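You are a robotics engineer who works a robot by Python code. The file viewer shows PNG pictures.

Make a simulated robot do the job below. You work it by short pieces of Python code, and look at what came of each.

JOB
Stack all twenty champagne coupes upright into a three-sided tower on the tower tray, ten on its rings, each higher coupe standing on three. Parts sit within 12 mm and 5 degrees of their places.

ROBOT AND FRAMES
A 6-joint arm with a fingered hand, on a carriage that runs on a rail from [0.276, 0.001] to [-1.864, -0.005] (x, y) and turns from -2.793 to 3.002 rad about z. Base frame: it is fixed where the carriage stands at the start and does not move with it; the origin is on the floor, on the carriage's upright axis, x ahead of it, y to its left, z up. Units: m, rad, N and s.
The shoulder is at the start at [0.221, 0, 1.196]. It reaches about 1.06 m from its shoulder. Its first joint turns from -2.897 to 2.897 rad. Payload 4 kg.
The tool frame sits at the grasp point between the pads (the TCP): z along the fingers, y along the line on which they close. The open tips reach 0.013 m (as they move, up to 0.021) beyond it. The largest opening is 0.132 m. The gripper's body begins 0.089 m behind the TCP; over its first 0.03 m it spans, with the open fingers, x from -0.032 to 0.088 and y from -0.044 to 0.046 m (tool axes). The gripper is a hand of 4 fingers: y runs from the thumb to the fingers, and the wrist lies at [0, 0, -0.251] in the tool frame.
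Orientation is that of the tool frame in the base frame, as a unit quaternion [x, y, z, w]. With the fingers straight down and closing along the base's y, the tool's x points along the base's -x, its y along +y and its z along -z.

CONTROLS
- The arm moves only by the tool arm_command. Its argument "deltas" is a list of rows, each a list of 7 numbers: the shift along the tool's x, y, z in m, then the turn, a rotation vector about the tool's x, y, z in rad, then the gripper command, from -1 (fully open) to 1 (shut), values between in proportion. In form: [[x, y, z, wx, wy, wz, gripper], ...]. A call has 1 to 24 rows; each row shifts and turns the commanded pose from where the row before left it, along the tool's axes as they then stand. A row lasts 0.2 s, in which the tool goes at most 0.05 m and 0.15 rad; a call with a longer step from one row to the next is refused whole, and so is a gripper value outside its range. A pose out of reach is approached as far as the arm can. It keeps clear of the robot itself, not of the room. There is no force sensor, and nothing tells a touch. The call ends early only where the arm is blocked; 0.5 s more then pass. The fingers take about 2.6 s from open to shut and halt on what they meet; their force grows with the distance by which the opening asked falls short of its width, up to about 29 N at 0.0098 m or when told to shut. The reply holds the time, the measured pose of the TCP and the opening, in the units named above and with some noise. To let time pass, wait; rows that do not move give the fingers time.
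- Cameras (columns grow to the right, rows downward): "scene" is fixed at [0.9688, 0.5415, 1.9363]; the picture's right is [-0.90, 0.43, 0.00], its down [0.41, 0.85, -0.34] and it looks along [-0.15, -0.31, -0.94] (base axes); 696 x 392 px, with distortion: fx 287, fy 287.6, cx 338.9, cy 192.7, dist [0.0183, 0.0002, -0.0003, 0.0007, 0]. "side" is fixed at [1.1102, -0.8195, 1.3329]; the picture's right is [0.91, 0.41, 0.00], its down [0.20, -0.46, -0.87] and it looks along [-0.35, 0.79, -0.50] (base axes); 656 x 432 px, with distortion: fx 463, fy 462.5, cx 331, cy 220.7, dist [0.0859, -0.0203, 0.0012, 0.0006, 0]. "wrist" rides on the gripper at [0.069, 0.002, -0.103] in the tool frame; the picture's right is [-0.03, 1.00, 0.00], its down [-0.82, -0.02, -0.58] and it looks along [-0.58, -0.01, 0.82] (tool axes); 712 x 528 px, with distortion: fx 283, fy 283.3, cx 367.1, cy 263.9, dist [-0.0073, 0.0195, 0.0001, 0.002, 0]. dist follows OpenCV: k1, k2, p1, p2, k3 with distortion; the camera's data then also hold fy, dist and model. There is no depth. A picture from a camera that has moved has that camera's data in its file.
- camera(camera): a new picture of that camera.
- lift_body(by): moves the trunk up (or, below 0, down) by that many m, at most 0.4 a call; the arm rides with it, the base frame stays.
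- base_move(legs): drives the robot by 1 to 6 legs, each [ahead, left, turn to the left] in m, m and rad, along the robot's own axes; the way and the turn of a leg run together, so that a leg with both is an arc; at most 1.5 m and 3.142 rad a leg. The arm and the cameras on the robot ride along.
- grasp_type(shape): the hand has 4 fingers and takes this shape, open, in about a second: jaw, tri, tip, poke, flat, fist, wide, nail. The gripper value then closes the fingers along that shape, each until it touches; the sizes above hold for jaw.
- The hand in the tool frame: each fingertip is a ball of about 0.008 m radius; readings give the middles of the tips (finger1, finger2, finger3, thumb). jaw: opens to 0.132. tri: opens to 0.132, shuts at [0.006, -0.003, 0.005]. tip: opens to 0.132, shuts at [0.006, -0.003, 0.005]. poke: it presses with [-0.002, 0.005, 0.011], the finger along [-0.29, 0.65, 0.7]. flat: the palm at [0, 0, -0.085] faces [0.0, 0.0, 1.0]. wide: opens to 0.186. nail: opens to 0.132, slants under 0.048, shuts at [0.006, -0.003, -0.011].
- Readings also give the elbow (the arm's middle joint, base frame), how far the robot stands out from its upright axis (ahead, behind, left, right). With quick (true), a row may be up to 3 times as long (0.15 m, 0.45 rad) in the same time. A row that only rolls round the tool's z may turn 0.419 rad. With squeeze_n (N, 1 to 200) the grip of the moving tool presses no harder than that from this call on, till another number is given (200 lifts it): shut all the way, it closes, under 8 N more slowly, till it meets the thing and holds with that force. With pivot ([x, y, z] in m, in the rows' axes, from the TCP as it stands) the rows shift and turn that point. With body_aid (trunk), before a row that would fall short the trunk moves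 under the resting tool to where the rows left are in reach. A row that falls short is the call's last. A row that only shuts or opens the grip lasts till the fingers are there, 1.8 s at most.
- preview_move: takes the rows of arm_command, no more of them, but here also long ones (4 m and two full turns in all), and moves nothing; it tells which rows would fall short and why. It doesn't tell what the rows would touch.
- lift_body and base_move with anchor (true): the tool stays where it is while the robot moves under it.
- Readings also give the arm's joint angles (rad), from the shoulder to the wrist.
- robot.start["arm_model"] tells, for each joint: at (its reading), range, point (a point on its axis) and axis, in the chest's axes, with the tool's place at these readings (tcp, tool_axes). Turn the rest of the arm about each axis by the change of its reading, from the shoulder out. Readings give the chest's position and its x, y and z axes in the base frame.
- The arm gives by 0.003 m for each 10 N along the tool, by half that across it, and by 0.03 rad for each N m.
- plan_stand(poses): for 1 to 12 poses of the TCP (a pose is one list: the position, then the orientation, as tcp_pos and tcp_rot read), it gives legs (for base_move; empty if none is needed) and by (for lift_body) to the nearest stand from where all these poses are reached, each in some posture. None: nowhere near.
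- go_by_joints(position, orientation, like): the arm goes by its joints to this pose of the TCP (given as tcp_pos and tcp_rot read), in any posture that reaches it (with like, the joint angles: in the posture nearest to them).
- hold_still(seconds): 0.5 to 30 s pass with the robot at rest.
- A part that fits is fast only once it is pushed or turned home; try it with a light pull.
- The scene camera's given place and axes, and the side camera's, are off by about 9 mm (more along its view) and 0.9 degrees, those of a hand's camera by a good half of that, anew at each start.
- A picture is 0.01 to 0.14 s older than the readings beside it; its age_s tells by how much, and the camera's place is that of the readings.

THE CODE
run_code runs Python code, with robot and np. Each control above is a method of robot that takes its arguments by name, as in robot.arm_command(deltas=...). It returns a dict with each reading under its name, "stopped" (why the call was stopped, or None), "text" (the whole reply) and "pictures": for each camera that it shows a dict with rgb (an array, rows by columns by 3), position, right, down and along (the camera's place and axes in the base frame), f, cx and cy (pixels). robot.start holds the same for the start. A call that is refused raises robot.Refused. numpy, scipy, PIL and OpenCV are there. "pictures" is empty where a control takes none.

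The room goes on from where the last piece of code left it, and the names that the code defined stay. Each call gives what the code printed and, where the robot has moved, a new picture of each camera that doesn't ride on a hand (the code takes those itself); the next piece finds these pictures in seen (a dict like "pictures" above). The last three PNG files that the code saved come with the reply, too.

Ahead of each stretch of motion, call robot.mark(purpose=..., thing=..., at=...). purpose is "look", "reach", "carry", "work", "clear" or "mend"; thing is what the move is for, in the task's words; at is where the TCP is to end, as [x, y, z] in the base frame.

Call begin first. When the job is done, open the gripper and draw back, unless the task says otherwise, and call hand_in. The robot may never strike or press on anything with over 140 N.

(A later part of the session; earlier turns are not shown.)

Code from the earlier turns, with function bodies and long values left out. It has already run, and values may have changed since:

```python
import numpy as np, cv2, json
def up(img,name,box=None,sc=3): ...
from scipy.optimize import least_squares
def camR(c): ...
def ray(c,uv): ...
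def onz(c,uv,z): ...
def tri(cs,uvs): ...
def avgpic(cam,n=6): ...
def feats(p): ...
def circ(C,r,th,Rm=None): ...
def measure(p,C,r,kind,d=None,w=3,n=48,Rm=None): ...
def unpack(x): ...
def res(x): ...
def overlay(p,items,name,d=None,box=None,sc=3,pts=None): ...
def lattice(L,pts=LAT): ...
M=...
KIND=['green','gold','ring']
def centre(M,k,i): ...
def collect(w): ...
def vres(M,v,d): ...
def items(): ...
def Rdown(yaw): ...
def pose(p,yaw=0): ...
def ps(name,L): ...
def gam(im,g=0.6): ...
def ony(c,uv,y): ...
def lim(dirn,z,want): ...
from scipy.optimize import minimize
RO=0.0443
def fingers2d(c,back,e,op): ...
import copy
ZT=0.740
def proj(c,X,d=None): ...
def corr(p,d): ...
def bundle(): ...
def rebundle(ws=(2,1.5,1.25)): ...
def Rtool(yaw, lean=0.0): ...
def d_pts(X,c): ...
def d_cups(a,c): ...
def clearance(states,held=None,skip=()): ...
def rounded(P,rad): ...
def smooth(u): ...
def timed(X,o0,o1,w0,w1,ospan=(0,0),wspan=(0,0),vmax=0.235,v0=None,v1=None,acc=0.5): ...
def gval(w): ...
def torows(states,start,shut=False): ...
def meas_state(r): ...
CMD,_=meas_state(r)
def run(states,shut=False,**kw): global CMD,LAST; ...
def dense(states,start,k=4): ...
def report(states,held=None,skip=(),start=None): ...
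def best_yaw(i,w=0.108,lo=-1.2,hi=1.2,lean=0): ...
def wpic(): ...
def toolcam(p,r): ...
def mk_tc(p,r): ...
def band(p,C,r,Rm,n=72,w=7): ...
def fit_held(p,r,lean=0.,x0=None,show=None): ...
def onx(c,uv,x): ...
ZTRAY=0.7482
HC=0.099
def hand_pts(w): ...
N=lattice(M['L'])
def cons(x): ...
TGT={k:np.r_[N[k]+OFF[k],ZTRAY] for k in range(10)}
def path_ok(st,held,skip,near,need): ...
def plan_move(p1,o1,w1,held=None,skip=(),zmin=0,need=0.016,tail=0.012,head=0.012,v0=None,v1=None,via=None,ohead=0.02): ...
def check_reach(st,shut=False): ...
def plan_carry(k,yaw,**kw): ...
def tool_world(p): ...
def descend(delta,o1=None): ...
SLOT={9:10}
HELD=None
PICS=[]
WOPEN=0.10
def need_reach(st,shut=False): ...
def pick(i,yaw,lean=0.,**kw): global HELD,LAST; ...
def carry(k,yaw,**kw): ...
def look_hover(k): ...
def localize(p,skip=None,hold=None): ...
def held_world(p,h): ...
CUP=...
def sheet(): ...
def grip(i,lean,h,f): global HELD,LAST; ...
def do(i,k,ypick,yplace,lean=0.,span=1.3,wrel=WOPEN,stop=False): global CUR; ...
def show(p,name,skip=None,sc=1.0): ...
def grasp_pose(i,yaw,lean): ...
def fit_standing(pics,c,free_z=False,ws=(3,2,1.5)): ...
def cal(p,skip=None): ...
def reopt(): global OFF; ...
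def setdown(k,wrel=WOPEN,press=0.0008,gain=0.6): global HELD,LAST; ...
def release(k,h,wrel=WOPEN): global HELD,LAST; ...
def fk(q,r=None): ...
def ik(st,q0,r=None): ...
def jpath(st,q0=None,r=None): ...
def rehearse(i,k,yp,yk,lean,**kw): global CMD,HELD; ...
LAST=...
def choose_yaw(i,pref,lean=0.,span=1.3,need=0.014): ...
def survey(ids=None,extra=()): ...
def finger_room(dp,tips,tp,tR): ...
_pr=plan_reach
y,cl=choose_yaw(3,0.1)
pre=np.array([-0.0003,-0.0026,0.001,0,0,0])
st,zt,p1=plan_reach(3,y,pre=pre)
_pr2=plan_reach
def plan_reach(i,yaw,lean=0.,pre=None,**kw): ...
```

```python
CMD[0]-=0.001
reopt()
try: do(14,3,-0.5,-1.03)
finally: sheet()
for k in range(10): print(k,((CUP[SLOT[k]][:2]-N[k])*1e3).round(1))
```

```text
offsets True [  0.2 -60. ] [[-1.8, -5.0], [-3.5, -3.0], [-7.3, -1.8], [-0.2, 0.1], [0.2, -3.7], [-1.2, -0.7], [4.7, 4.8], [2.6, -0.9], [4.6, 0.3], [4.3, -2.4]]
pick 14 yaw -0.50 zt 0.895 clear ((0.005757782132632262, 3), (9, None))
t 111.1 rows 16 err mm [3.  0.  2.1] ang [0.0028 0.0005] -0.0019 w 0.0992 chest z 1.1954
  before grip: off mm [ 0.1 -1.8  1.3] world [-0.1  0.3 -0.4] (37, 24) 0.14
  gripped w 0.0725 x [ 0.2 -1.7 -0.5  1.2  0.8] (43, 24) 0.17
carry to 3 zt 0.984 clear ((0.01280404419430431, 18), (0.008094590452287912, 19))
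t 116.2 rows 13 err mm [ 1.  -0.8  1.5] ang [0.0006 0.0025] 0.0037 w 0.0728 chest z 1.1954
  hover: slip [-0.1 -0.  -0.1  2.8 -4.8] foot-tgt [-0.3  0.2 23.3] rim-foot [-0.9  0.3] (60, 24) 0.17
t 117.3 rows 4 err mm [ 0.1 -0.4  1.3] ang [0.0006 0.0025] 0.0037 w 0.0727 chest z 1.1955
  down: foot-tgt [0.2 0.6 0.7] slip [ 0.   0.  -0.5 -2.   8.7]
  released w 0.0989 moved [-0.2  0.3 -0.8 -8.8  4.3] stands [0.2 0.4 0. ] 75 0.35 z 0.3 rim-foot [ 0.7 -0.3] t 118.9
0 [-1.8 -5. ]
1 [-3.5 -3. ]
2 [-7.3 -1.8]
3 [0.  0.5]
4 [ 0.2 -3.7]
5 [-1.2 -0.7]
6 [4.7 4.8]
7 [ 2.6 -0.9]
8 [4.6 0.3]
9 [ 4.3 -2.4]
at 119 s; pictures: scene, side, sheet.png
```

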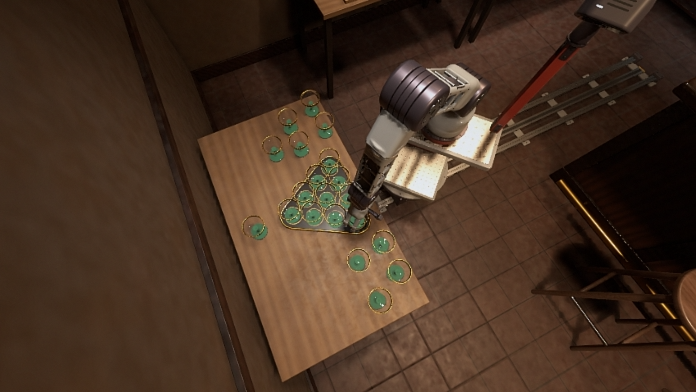

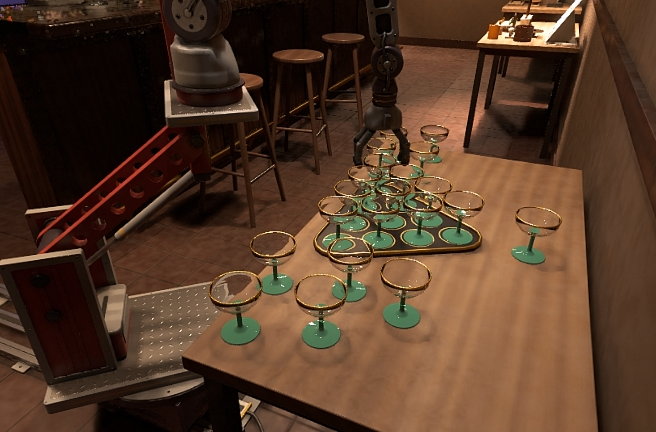

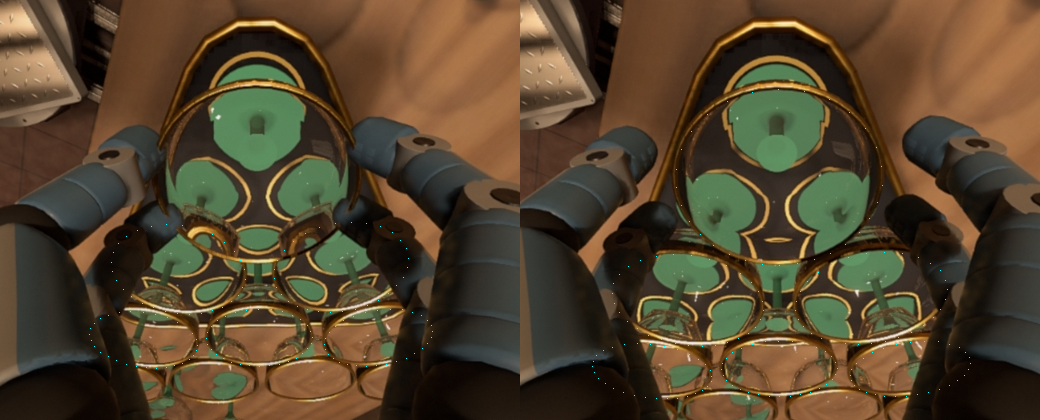

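```python
SUP={10:(0,1,4),11:(1,2,5),12:(2,3,6),13:(4,5,7),14:(5,6,8),15:(7,8,9),16:(10,11,13),17:(11,12,14),18:(13,14,15),19:(16,17,18)}
NOM={k:N[k] for k in range(10)}
for k,sp in SUP.items(): NOM[k]=np.mean([NOM[j] for j in sp],0)
LEV={k:(0 if k<10 else 1 if k<16 else 2 if k<19 else 3) for k in range(20)}
def plan_level(lv):
    ks=[k for k in range(20) if LEV[k]==lv];free=[k for k in ks if k not in SLOT]
    cen={k:np.mean([CUP[SLOT[j]][:2] for j in SUP[k]],0) for k in ks}
    def P_(x):
        P={k:CUP[SLOT[k]][:2] for k in ks if k in SLOT};P.update({k:NOM[k]+v/1000 for k,v in zip(free,x.reshape(-1,2))});return P
    def cons(x):
        P=P_(x);return np.array([1.]+[(np.linalg.norm(P[i]-P[j])-2*RO)*1000-4.8 for i in ks for j in ks if j<i and (i in free or j in free)])
    o=minimize(lambda x:sum(np.sum((P_(x)[k]-NOM[k])**2)+np.sum((P_(x)[k]-cen[k])**2) for k in free)*1e6,np.zeros(2*len(free)),constraints={'type':'ineq','fun':cons},method='SLSQP')
    P=P_(o.x)
    for k in free: TGT[k]=np.r_[P[k],ZTRAY+lv*HC]
    print('level',lv,{k:(((P[k]-NOM[k])*1e3).round(1).tolist(),((P[k]-cen[k])*1e3).round(1).tolist()) for k in free})
plan_level(1)
rehearse(9,15,-0.1,-0.1,0.13)
try:
    CUR=9;pick(9,-0.1,0.13);carry(15,-0.1)
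finally: sheet()
```

```text
level 1 {10: ([-1.3, -3.1], [0.4, 0.8]), 11: ([-2.0, -0.7], [2.0, 1.1]), 12: ([-1.1, 1.7], [-0.3, 0.5]), 13: ([0.4, -1.2], [-0.1, 0.6]), 14: ([1.3, 1.2], [-1.4, -0.3]), 15: ([2.9, -0.8], [-0.9, 0.2])}
reach 14 min [ 0.39  0.74  0.69 -0.08  0.18 -1.45  0.  ] max [ 0.71  1.39  2.17 -0.    0.95 -0.21  0.01] step 0.23 end [ 0.71  1.39  0.69 -0.02  0.94 -1.45] [0.004 9.   ]
carry 11 min [ 0.7   0.69  0.7  -0.03  0.48 -1.45  0.  ] max [ 0.71  1.37  1.79 -0.02  0.96 -1.43  0.01] step 0.21 end [ 0.7   0.75  1.79 -0.03  0.48 -1.43] [0.0686 0.0215]
pick 9 yaw -0.10 zt 0.894 clear ((0.004009392349453642, 18), (9, None))
t 122.2 rows 14 err mm [ 0.5 -1.5  0.7] ang [-0.0025  0.0045] -0.0031 w 0.0994 chest z 1.1955
  before grip: off mm [0.1 0.8 0.6] world [-1.4  0.1  0.1] (36, 52) 0.13
  gripped w 0.0719 x [-0.7 -0.4 -1.6  0.3  3.4] (42, 52) 0.14
carry to 15 zt 0.986 clear ((0.06863890605759873, 10), (0.02149999999999999, 7))
t 126.7 rows 10 err mm [ 0.1 -1.2 -0.2] ang [-0.002   0.0001] 0.0026 w 0.0712 chest z 1.1954
  hover: slip [-0.1  0.1 -0.6 -1.7 -0.7] foot-tgt [-0.5 -1.3 22.5] rim-foot [ 0.2 -0. ] (37, 38) 0.16
at 127 s; pictures: scene, side, sheet.png
```

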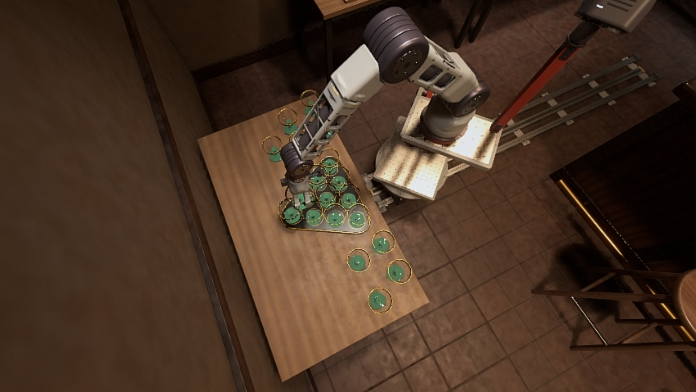

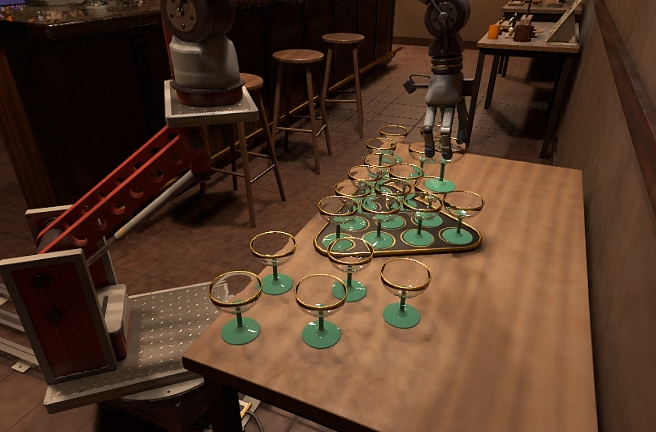

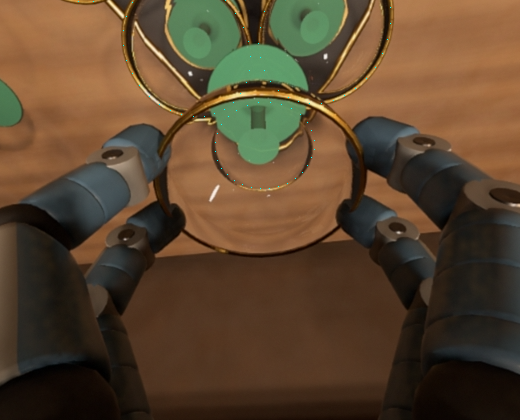

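```python
try: setdown(15)
finally: sheet()
F=[corr(robot.camera(camera='side')['pictures']['side'],M['D'][1])]
print(fit_standing(F+[cal(PICS[-1][2],9)],CUP[9],True)[0]-TGT[15])
up(gam(F[0]['rgb'],0.8),'b.png',(380,100,500,260),6)
```

```text
t 128.0 rows 4 err mm [-0.7 -1.9  0.7] ang [-0.002   0.0001] 0.0026 w 0.0713 chest z 1.1954
  down: foot-tgt [-0.1 -0.1  1.9] slip [ 0.3 -0.1 -1.9  3.3 -8.1]
  released w 0.0972 moved [-0.3  0.4  1.1 -5.   2.3] stands [ 0.1 -0.   0. ] 52 0.26 z 1.5 rim-foot [-0.6  0.3] t 129.5
[ 0.0004  0.0001 -0.001 ]
at 130 s; pictures: scene, side, sheet.png, b.png
```

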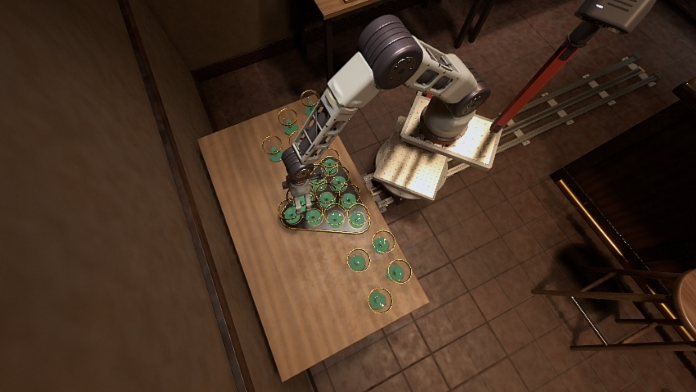

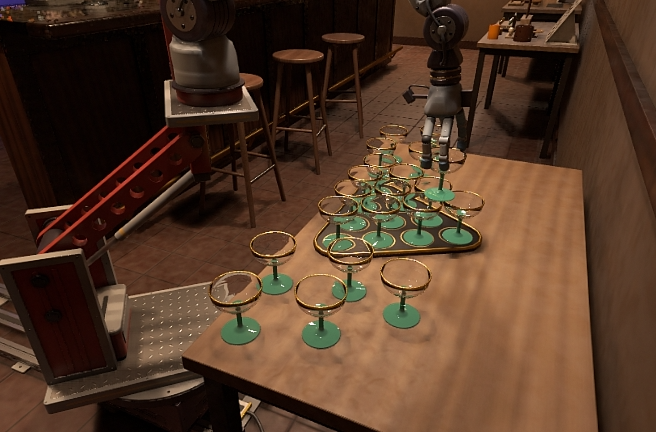

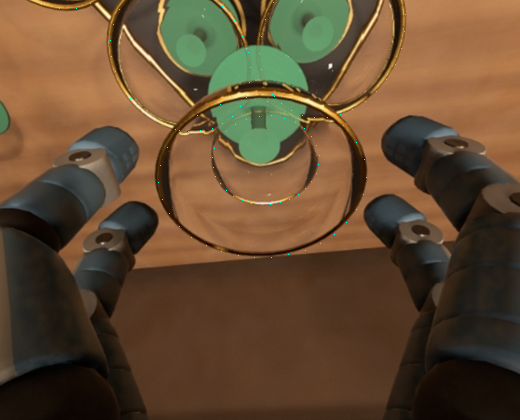

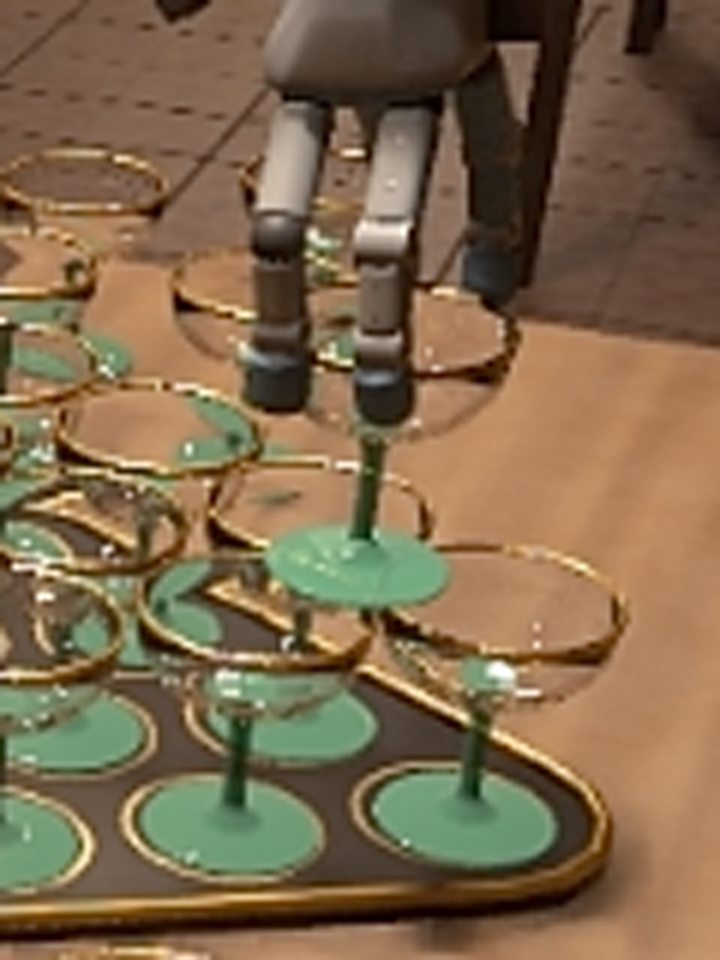

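```python
def setdown(k,wrel=WOPEN,press=0.0008,gain=0.6):
    global HELD,LAST
    f,rm=HELD['f'],HELD['rm'];i=HELD['i']
    d=TGT[k]-np.r_[(0.6*f+0.4*rm)[:2],f[2]]-[0,0,press];d[:2]*=gain
    descend(d)
    p=wpic();h=fit_held(p,LAST,HELD['lean'],HELD['h']['x']);f,rm=held_world(p,h);HELD['hd']=h;PICS.append(('down',i,p,copy.deepcopy(CUP)))
    print('  down: foot-tgt',((f-TGT[k])*1e3).round(1),'slip',((h['x']-HELD['h']['x'])*1e3).round(1))
    if f[2]-TGT[k][2]>0.0025 or np.linalg.norm((rm-f)[:2])>0.0035: show(p,'c.png',i);raise RuntimeError('not seated')
    if wrel: release(k,h,wrel)
def side_z(i):
    q=corr(robot.camera(camera='side')['pictures']['side'],M['D'][1]);out=[]
    for kk in (0,1):
        dz=0
        for w in (2,1.5):
            m=measure(q,CUP[i]+[0,0,M['z'][kk]-ZT+dz],M['r'][kk],KIND[kk],None,w=w,n=96)
            if m is None: break
            dz=least_squares(lambda v:np.sum((proj(q,circ(CUP[i]+[0,0,M['z'][kk]-ZT+v[0]],M['r'][kk],m[0]))-m[1])*m[2],1),[dz],loss='cauchy',f_scale=0.4,x_scale=0.001).x[0]
        out.append(round(float(dz)*1e3,1) if m is not None else None)
    return out
try:
    plan_level(1)
    CUR=6;y,cl=choose_yaw(6,0.1);pick(6,y)
    print('side dz',{i:side_z(i) for i in (9,10,7,3,2,0,1)})
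    carry(13,0.25);setdown(13)
    plan_level(1)
    do(12,14,-0.5,-1.04)
finally: sheet()
```

```text
level 1 {10: ([-1.2, -3.1], [0.5, 0.8]), 11: ([-2.0, -0.7], [2.0, 1.1]), 12: ([-1.1, 1.7], [-0.2, 0.5]), 13: ([0.5, -1.2], [-0.1, 0.6]), 14: ([1.4, 1.2], [-1.3, -0.3])}
pick 6 yaw 0.10 zt 0.993 clear ((0.006534376592147553, 9), (9, None))
t 132.6 rows 13 err mm [-0.3 -1.7  1. ] ang [-0.002   0.0021] 0.0019 w 0.0973 chest z 1.1955
  before grip: off mm [-0.4  0.3  0.4] world [-0.3 -0.8  0.3] (44, 27) 0.12
  gripped w 0.0717 x [-0.3 -0.4 -1.  -5.5  3.5] (53, 27) 0.13
side dz {9: [-1.4, -0.9], 10: [-0.2, 0.6], 7: [0.2, -0.4], 3: [0.6, 0.6], 2: [-0.3, 0.1], 0: [-0.3, -0.0], 1: [-0.1, 0.0]}
carry to 13 zt 0.987 clear ((0.025510228297803174, 9), (0.008363675295348413, 9))
t 137.2 rows 11 err mm [ 0.4 -1.8  0.4] ang [0.0007 0.002 ] -0.0003 w 0.0718 chest z 1.1954
  hover: slip [-0.2  0.1 -0.2 -1.   5. ] foot-tgt [-1.8 -0.6 23.3] rim-foot [0.6 0.8] (61, 11) 0.19
t 138.2 rows 4 err mm [0.3 0.1 0.1] ang [0.0007 0.0022] 0.0017 w 0.0717 chest z 1.1954
  down: foot-tgt [ 0.2 -0.2 -0.7] slip [ 0.  -0.  -0.1  0.1 -2.1]
  released w 0.1005 moved [-0.  -0.4  0.6  2.9 -5.3] stands [0.5 0.2 0. ] 51 0.22 z -0.8 rim-foot [-0.   0.2] t 140.0
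level 1 {10: ([-0.8, -3.0], [0.9, 0.8]), 11: ([-2.0, -0.6], [2.0, 1.2]), 12: ([-1.0, 1.8], [-0.2, 0.6]), 14: ([1.5, 1.4], [-1.2, -0.1])}
pick 12 yaw -0.50 zt 0.993 clear ((0.006008399030708074, 6), (9, None))
t 143.1 rows 13 err mm [ 0.6 -1.  -0.1] ang [0.0008 0.0019] 0.0005 w 0.0998 chest z 1.1955
  before grip: off mm [-0.4  0.3  0.3] world [ 0.2 -0.  -0.2] (57, 26) 0.12
  gripped w 0.0718 x [-0.4 -0.4 -1.4 -0.5  1.4] (66, 27) 0.15
carry to 14 zt 0.986 clear ((0.015054798843372227, 6), (0.008363675295399674, 6))
t 147.7 rows 11 err mm [ 1.6 -0.4  0.5] ang [-0.0028  0.0017] 0.001 w 0.0718 chest z 1.1954
  hover: slip [-0.1  0.1 -0.2  0.4  1.3] foot-tgt [ 0.6  0.5 23.6] rim-foot [-0.3 -0. ] (62, 25) 0.21
t 148.6 rows 4 err mm [1.3 0.1 0.5] ang [-0.0028  0.0035] 0.002 w 0.0718 chest z 1.1954
  down: foot-tgt [ 0.3  0.4 -0.4] slip [-0.   0.  -0.1 -2.4  1.3]
  released w 0.0964 moved [ 0.1  0.3 -0.9 -1.6 -0.4] stands [0.4 0.6 0. ] 70 0.31 z -0.3 rim-foot [0.1 0.4] t 150.4
at 150 s; pictures: scene, side, sheet.png
```

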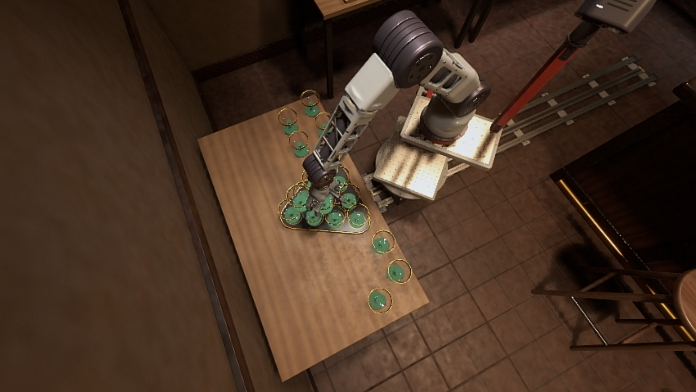

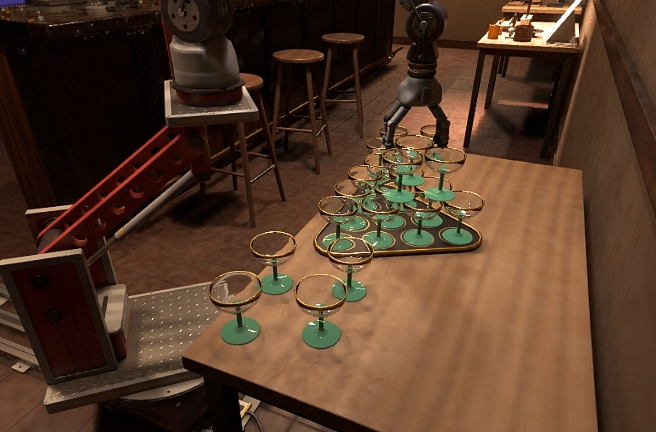

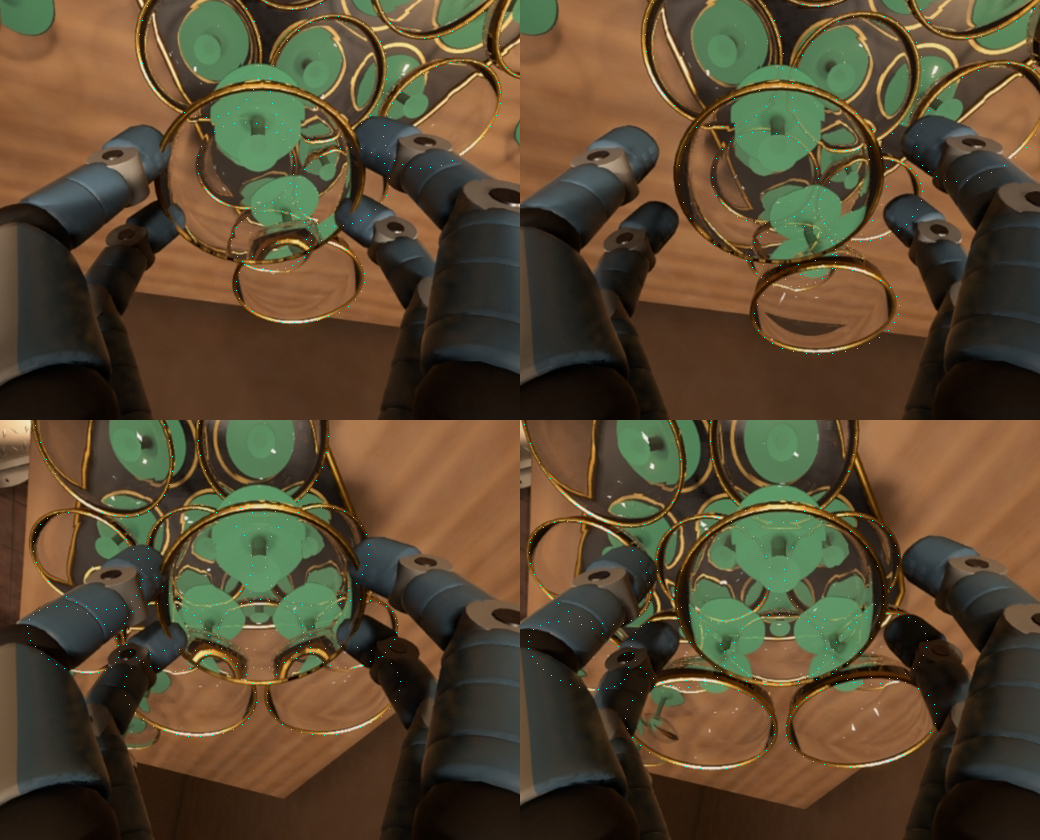

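```python
HL=0.0982
for k in (13,14,15): CUP[SLOT[k]][2]=ZTRAY+HL
_pl=plan_level
def plan_level(lv):
    _pl(lv)
    for k in range(20):
        if LEV[k]==lv and k not in SLOT: TGT[k][2]=ZTRAY+lv*HL
try:
    plan_level(1);do(17,11,-0.5,0.0)
    plan_level(1);do(2,10,0.3,1.02)
finally: sheet()
```

```text
level 1 {10: ([-0.8, -3.0], [0.9, 0.8]), 11: ([-2.0, -0.7], [2.0, 1.2]), 12: ([-1.0, 1.7], [-0.1, 0.6])}
pick 17 yaw -0.50 zt 0.992 clear ((0.007061101278894222, 12), (9, None))
t 153.8 rows 15 err mm [ 1.7 -2.2  1. ] ang [-0.0011  0.0029] 0.0049 w 0.0964 chest z 1.1955
  before grip: off mm [ 1.2 -0.8  1.7] world [-0.2 -0.1 -0.5] (70, 23) 0.12
  gripped w 0.0737 x [ 1.2 -2.2  0.1  0.1  3. ] (77, 22) 0.15
carry to 11 zt 1.083 clear ((0.015692937662342647, 6), (0.00870130919172813, 6))
t 160.0 rows 19 err mm [ 1.  -2.3 -0.4] ang [-0.002  0.002] 0.0 w 0.0736 chest z 1.1954
  hover: slip [-0.2  0.3 -0.1 -0.7 -4.4] foot-tgt [ 1.2 -0.3 21.7] rim-foot [-0.4 -0.2] (49, 11) 0.17
t 161.2 rows 4 err mm [ 0.6  1.3 -0. ] ang [-0.002  0.002] 0.0 w 0.0736 chest z 1.1954
  down: foot-tgt [0.1 1.9 0.2] slip [-0.  -0.  -0.   0.8  0.5]
  released w 0.0993 moved [-0.1  0.1  0.7 -3.5  4.5] stands [-0.4  1.6  0. ] 58 0.18 z -0.1 rim-foot [-0.   0.1] t 162.7
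level 1 {10: ([-1.2, -2.1], [0.5, 1.7]), 12: ([-0.4, 3.3], [0.5, 2.1])}
pick 2 yaw 0.30 zt 0.994 clear ((0.006637805664852654, 17), (9, None))
t 166.2 rows 15 err mm [ 1.   0.2 -1.2] ang [-0.0029  0.004 ] -0.0006 w 0.0994 chest z 1.1954
  before grip: off mm [-0.4  0.2 -0.5] world [ 0.2 -0.4 -0. ] (63, 27) 0.13
  gripped w 0.071 x [-0.4 -0.7 -2.4 -1.1  6.9] (66, 29) 0.14
carry to 10 zt 0.984 clear ((0.013306989397329962, 17), (0.008363675295187238, 6))
t 171.3 rows 12 err mm [-0.5 -1.6  1.1] ang [-0.0068 -0.    ] 0.0 w 0.0708 chest z 1.1954
  hover: slip [-0.4  0.1 -0.1 -2.5  2.7] foot-tgt [-0.8 -1.3 21.8] rim-foot [0.3 0.9] (83, 25) 0.17
t 172.5 rows 4 err mm [-0.1 -1.2  1. ] ang [-0.0068 -0.0008] 0.0027 w 0.0708 chest z 1.1954
  down: foot-tgt [-0.4 -0.1  0.7] slip [ 0.  -0.  -0.1  1.3  0.4]
  released w 0.097 moved [ 0.3  0.2  1.  -2.8 -5.7] stands [-0.4  0.3  0. ] 95 0.28 z -0.3 rim-foot [-0.1  0.4] t 174.1
at 174 s; pictures: scene, side, sheet.png
```

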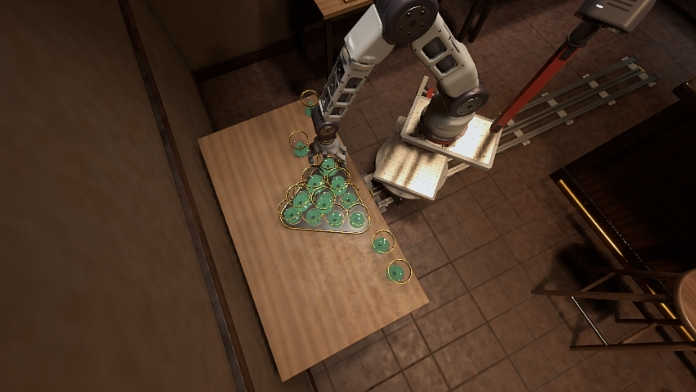

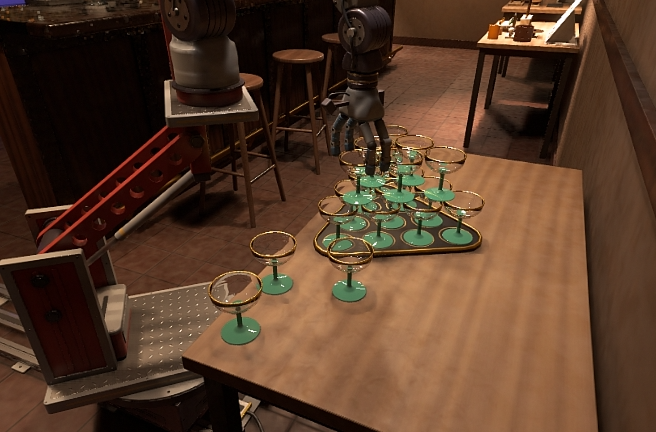

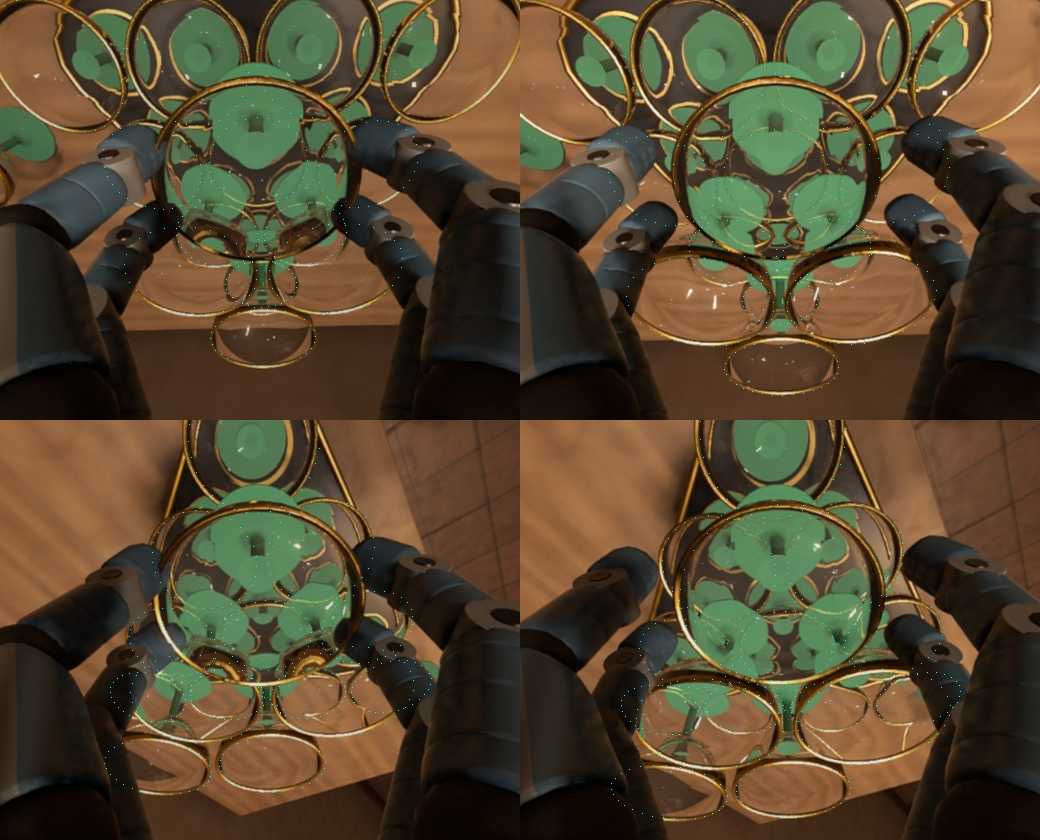

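```python
try:
    plan_level(1);do(15,12,-0.9,-1.04)
    plan_level(2);CUR=11;y,cl=choose_yaw(11,-0.8);pick(11,y)
    print('side dz',{SLOT[k]:side_z(SLOT[k]) for k in range(10,16)})
    carry(17,-0.5);setdown(17)
finally: sheet()
```

```text
level 1 {12: ([-0.4, 3.3], [0.5, 2.1])}
pick 15 yaw -0.90 zt 0.992 clear ((0.006749118495649518, 2), (9, None))
t 178.3 rows 19 err mm [0.4 0.3 0.7] ang [0.0022 0.0027] 0.0035 w 0.0971 chest z 1.1954
  before grip: off mm [-1.7 -1.3  0. ] world [-0.   0.1  0.1] (69, 30) 0.14
  gripped w 0.0729 x [-1.4 -2.1 -1.3 -1.7 -0.4] (72, 28) 0.14
carry to 12 zt 0.986 clear ((0.015645487801838526, 17), (0.008363675295400112, 17))
t 183.1 rows 12 err mm [-0.3 -2.2  0.8] ang [ 0.0017 -0.001 ] 0.0017 w 0.0728 chest z 1.1954
  hover: slip [ 0.1  0.2 -0.1 -2.2 -3.2] foot-tgt [-0.9 -0.7 23.6] rim-foot [0.  0.6] (66, 19) 0.18
t 184.1 rows 4 err mm [0.3 0.  3.1] ang [ 0.0017 -0.001 ] 0.0017 w 0.0728 chest z 1.1955
  down: foot-tgt [-1.3  0.9 -1. ] slip [-0.  -0.1 -0.1  0.9  0.1]
  released w 0.0987 moved [-0.5 -0.  -0.9  0.7  5.1] stands [-0.2  0.4  0. ] 72 0.25 z 0.2 rim-foot [0.1 0.2] t 185.6
level 2 {16: ([-0.8, -0.8], [0.2, -0.2]), 17: ([-0.4, 1.6], [-0.0, -0.6]), 18: ([1.5, 0.0], [-0.5, 0.0])}
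pick 11 yaw -0.80 zt 0.991 clear ((0.0047367884935470665, 15), (9, None))
t 188.3 rows 11 err mm [ 0.6 -0.6  1.2] ang [-0.0037  0.0018] 0.0008 w 0.0987 chest z 1.1955
  before grip: off mm [-1.  -0.1  0.5] world [-0.7 -0.3  0.6] (68, 27) 0.14
  gripped w 0.0717 x [-0.8 -0.5 -1.9 -2.8  2.5] (65, 28) 0.15
side dz {2: [-0.1, 0.3], 17: [-0.5, 0.1], 15: [-0.8, -1.2], 6: [0.2, 0.4], 12: [-0.7, 0.0], 9: [-0.5, 0.4]}
carry to 17 zt 1.083 clear ((0.05645390496096769, 14), (0.02070000000000008, 12))
t 193.2 rows 12 err mm [-0.8 -1.1 -0.1] ang [-0.0035  0.0014] 0.0024 w 0.0717 chest z 1.1955
  hover: slip [ 0.1  0.1  0.1 -0.7 -5.1] foot-tgt [-1.1 -0.5 22.4] rim-foot [-0.2  0.3] (51, 14) 0.2
t 194.2 rows 4 err mm [ 0.5 -0.4  1.3] ang [-0.0055  0.0014] 0.0024 w 0.0717 chest z 1.1954
  down: foot-tgt [ 0.3  0.8 -0. ] slip [-0.   0.  -0.2  0.8  2.9]
  released w 0.0987 moved [-0.   0.2 -1.1 -1.9  0. ] stands [0.4 1.1 0. ] 47 0.22 z 0.6 rim-foot [0.1 0.3] t 195.8
at 196 s; pictures: scene, side, sheet.png
```

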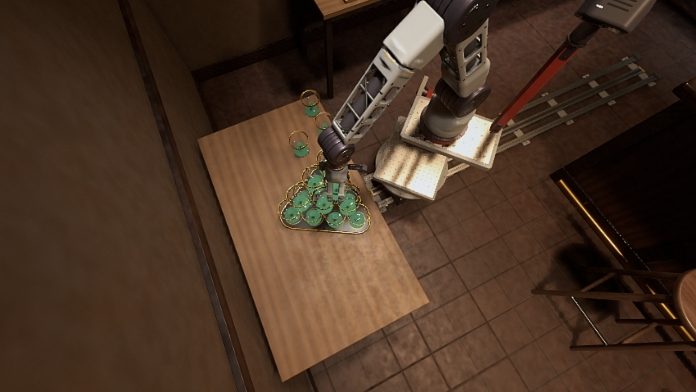

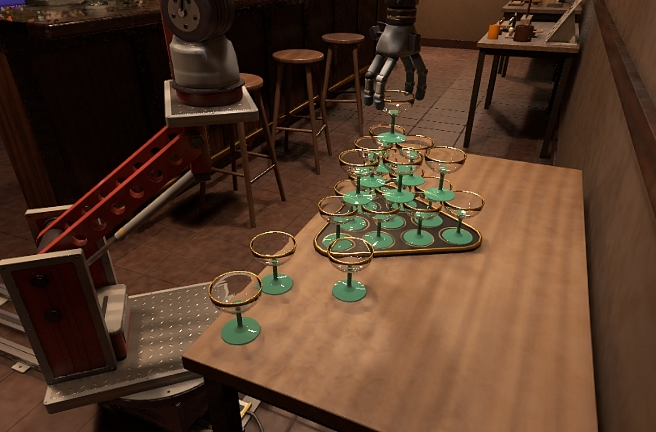

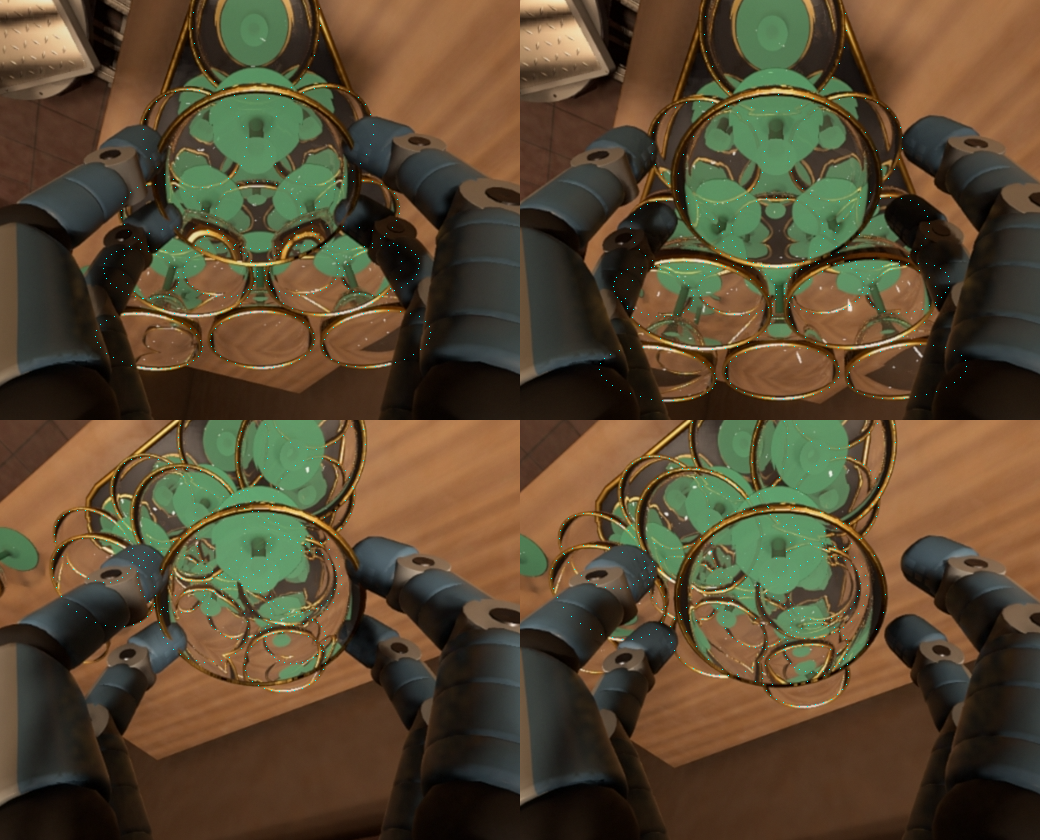

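```python
try:
    plan_level(2);do(5,18,-0.4,-0.35)
    plan_level(2);do(0,16,0.2,1.02)
finally: sheet()
```

```text
level 2 {16: ([-0.9, -0.6], [0.1, 0.1]), 18: ([1.4, 0.3], [-0.6, 0.2])}
pick 5 yaw -0.40 zt 1.090 clear ((0.007115142499557256, 11), (9, None))
t 199.1 rows 15 err mm [-0.9 -2.2  0.3] ang [-0.0007  0.0004] -0.002 w 0.0991 chest z 1.1955
  before grip: off mm [-1.4  2.1  0. ] world [ 0.   0.3 -0.6] (42, 28) 0.07
  gripped w 0.0709 x [-1.4  0.2 -1.3  4.9  1.5] (51, 29) 0.09
carry to 18 zt 1.084 clear ((0.02729089315688865, 11), (0.008378982337045848, 11))
t 204.4 rows 13 err mm [1.3 0.  0.2] ang [-0.0017  0.0056] 0.003 w 0.071 chest z 1.1954
  hover: slip [-0.2  0.1 -0.  -3.5 -0.3] foot-tgt [ 1.2 -0.5 22.4] rim-foot [-0.7 -0.1] (51, 15) 0.15
t 205.5 rows 4 err mm [ 0.3 -0.2  0.6] ang [-0.0017  0.0056] 0.003 w 0.071 chest z 1.1954
  down: foot-tgt [-0.1  0.5  0.4] slip [-0.   0.   0.  -3.  -0.8]
  released w 0.1002 moved [ -0.1   0.8   0.  -11.    1.5] stands [-0.3  1.1  0. ] 40 0.15 z 0.2 rim-foot [-0.  1.] t 207.1
level 2 {16: ([-0.6, -0.4], [0.4, 0.3])}
pick 0 yaw 0.20 zt 1.091 clear ((0.005678914901102835, 5), (9, None))
t 211.5 rows 19 err mm [-0.8 -0.9  0. ] ang [-0.0056 -0.    ] 0.0 w 0.1002 chest z 1.1954
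  before grip: off mm [-1.8  0.2 -0.9] world [ 0.2 -0.5  0.5] (64, 29) 0.13
  gripped w 0.0716 x [-1.7 -1.3 -2.4  2.5  3.9] (75, 30) 0.13
carry to 16 zt 1.083 clear ((0.015306640759362233, 11), (0.008363675295442274, 5))
t 217.2 rows 16 err mm [-1.8  0.3 -1.1] ang [-0.005   0.0002] 0.0045 w 0.0711 chest z 1.1954
  hover: slip [-0.4  0.1 -0.1 -3.9  7.8] foot-tgt [-2.3  0.3 21.9] rim-foot [0.7 0.5] (84, 25) 0.16
t 218.4 rows 4 err mm [-0.3 -0.7 -0.5] ang [-0.005   0.0019] 0.0035 w 0.071 chest z 1.1955
  down: foot-tgt [ 0.4 -0.3 -0. ] slip [-0.   0.  -0.1 -1.8 -1.9]
  released w 0.098 moved [ 0.3  0.4  0.  -4.5 -2.7] stands [0.3 0.1 0. ] 94 0.27 z -0.1 rim-foot [-0.2  0.5] t 219.9
at 220 s; pictures: scene, side, sheet.png
```

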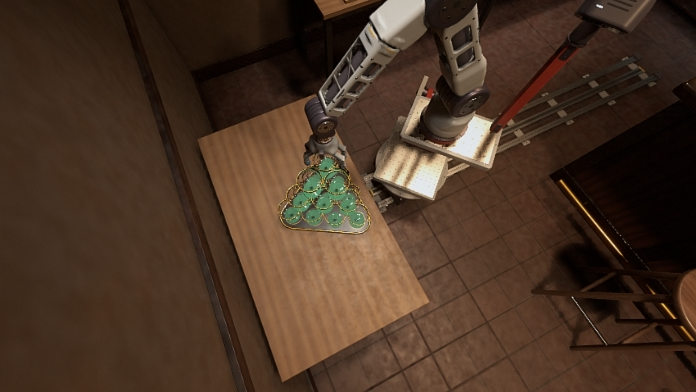

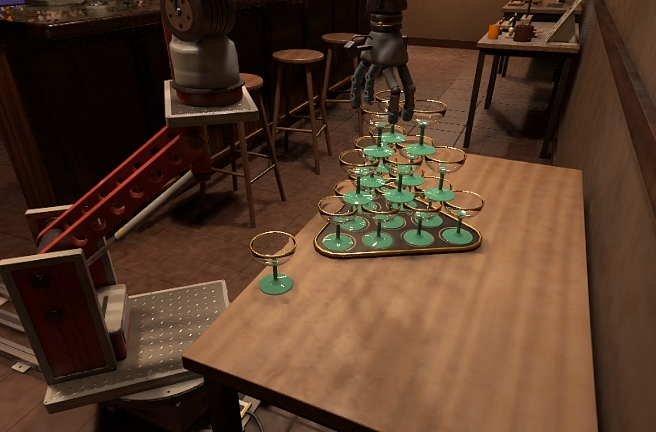

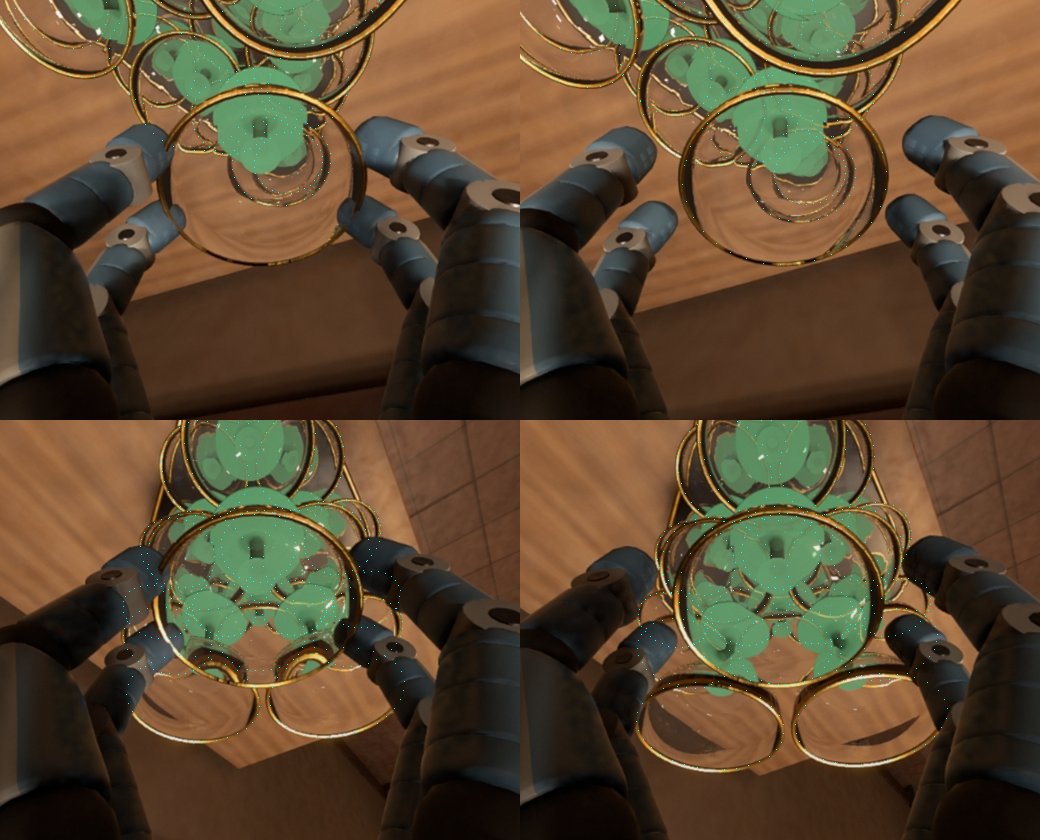

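```python
TGT[19]=np.r_[0.5*NOM[19]+0.5*np.mean([CUP[SLOT[j]][:2] for j in SUP[19]],0),ZTRAY+3*HL]
try:
    CUR=1;y,cl=choose_yaw(1,0.35);pick(1,y)
    print('side dz',{SLOT[k]:side_z(SLOT[k]) for k in range(16,19)})
    carry(19,y);setdown(19)
finally: sheet()
```

```text
pick 1 yaw 0.35 zt 1.090 clear ((0.007311347336099271, 0), (9, None))
t 223.3 rows 14 err mm [ 0.7 -1.  -0.5] ang [-0.0003  0.0039] -0.0007 w 0.0982 chest z 1.1954
  before grip: off mm [-0.5  0.5 -0.9] world [-0.2  0.3 -0.2] (76, 28) 0.15
  gripped w 0.0721 x [-0.3 -0.3 -2.3  1.4  4.9] (82, 27) 0.14
side dz {0: [-0.9, -0.3], 11: [-0.7, -0.0], 5: [-0.7, -0.1]}
carry to 19 zt 1.181 clear ((0.08335587078019067, 3), (0.02069999999999997, 0))
t 229.0 rows 16 err mm [-0.1 -0.1  0.6] ang [-0.0003  0.0036] -0.0027 w 0.0713 chest z 1.1955
  hover: slip [-0.  -0.  -0.3 -0.8  8.6] foot-tgt [-2.   0.6 22.9] rim-foot [0.8 0.5] (68, 8) 0.19
t 230.2 rows 4 err mm [-0.1 -2.2  0.7] ang [-0.0003  0.0039] -0.0007 w 0.0712 chest z 1.1955
  down: foot-tgt [ 0.4 -0.9 -0.1] slip [ 0.   0.  -0.1 -0.8 -1.1]
  released w 0.0979 moved [ 0.5  0.2  0.2 -3.4 -7.2] stands [ 0.6 -0.6  0. ] 59 0.3 z -0.3 rim-foot [-0.   0.4] t 231.7
at 232 s; pictures: scene, side, sheet.png
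```

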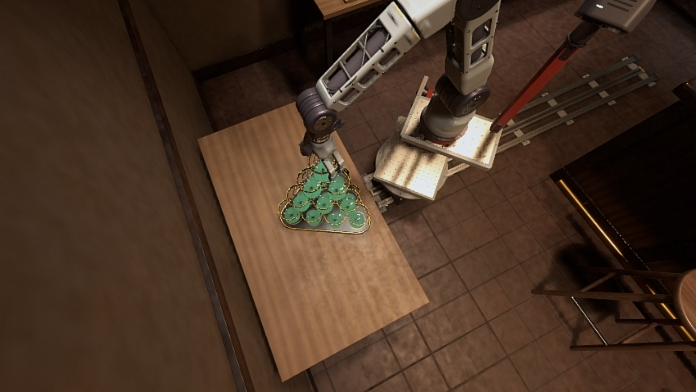

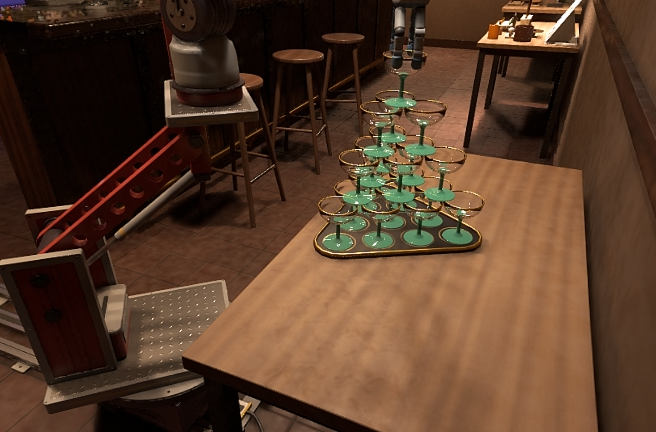

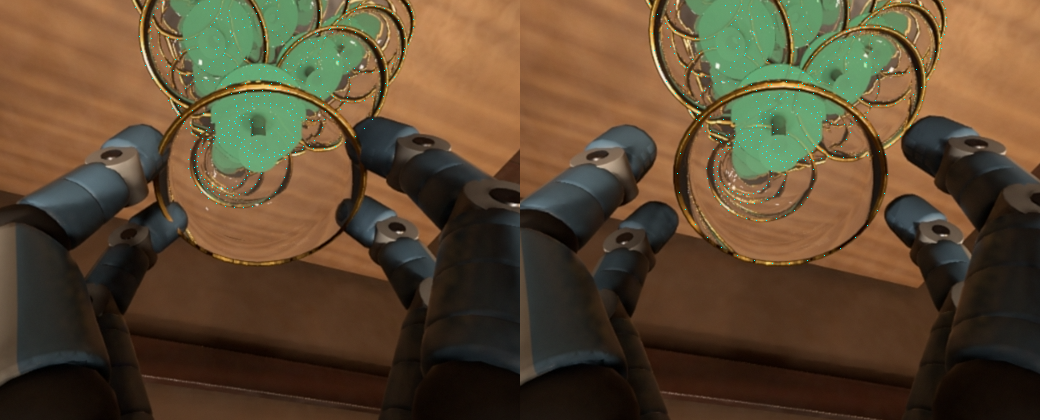

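```python
p1=np.array([0.70,-0.02,1.22])
X=rounded([CMD[:3],[*CMD[:2],1.22],p1],[(0.05,0.08)])
st=timed(X,CMD[3:5],CMD[3:5],CMD[5],0.132,wspan=(0.03,0.0),v0=(0.012,0.09))
print(report(st));need_reach(st)
robot.mark(purpose='clear',thing='champagne coupe',at=list(map(float,p1)))
run(st)
pw=wpic();qw=cal(pw)
sd_=robot.camera(camera='side')['pictures']['side'];sc_=robot.camera(camera='scene')['pictures']['scene']
F=[corr(sd_,M['D'][1]),corr(sc_,M['D'][0]),qw]
for k in range(20):
    i=SLOT[k];b=fit_standing(F,CUP[i],False,(2,1.5,1.25))
    print(k,'from nominal mm',((b[0][:2]-NOM[k])*1e3).round(1),'|%.1f|'%(np.linalg.norm(b[0][:2]-NOM[k])*1e3),'since release',((b[0]-CUP[i])[:2]*1e3).round(1),b[1],round(b[2],2))
its=[(c+[0,0,M['z'][1]-ZT],M['r'][1]) for c in CUP.values()]
up(gam(sd_['rgb'],0.8),'a.png',(300,35,500,270),5)
overlay(sc_,its,'b.png',M['D'][0],(265,135,385,245),8)
overlay(qw,its,'c.png',None,(250,150,620,480),3)
```

```text
((0.007387022833614804, 1), (9, None))
t 234.0 rows 9 err mm [-0.4  0.6 -0.1] ang [-0.0003  0.0059] -0.001 w 0.1307 chest z 1.1954
0 from nominal mm [-1.1 -4.8] |4.9| since release [0.7 0.2] 235 0.26
1 from nominal mm [-3.1 -2.4] |3.9| since release [0.4 0.6] 182 0.21
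2 from nominal mm [-6.9 -1.6] |7.1| since release [0.4 0.2] 103 0.19
3 from nominal mm [ 1.  -0.1] |1.0| since release [ 1.  -0.6] 123 0.18
4 from nominal mm [ 0.7 -3. ] |3.1| since release [0.5 0.6] 189 0.19
5 from nominal mm [-1.3 -1.1] |1.8| since release [-0.1 -0.4] 97 0.14
6 from nominal mm [5.1 5.5] |7.5| since release [0.4 0.7] 89 0.2
7 from nominal mm [ 2.2 -0.5] |2.3| since release [-0.3  0.5] 176 0.22
8 from nominal mm [4.  0.6] |4.1| since release [-0.5  0.3] 158 0.18
9 from nominal mm [ 4.5 -2.2] |5.0| since release [0.1 0.2] 198 0.19
10 from nominal mm [-1.2 -1.8] |2.1| since release [0.4 0.1] 214 0.25
11 from nominal mm [-2.3  1.1] |2.6| since release [0.1 0.2] 131 0.23
12 from nominal mm [0.2 3.1] |3.1| since release [ 0.8 -0.6] 128 0.26
13 from nominal mm [ 1.5 -0.2] |1.5| since release [0.5 0.8] 110 0.26
14 from nominal mm [1.6 1.3] |2.1| since release [-0.3 -0.6] 109 0.2
15 from nominal mm [ 3.1 -1. ] |3.2| since release [ 0.1 -0.1] 179 0.18
16 from nominal mm [-0.4 -0.5] |0.6| since release [-0.  -0.2] 196 0.23
17 from nominal mm [0.3 2.2] |2.3| since release [ 0.3 -0.4] 186 0.16
18 from nominal mm [0.9 1.7] |1.9| since release [-0.2  0.3] 181 0.2
19 from nominal mm [ 0.6 -0.3] |0.7| since release [-0.1 -0.3] 310 0.26
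at 234 s; pictures: scene, side, a.png, b.png, c.png
```

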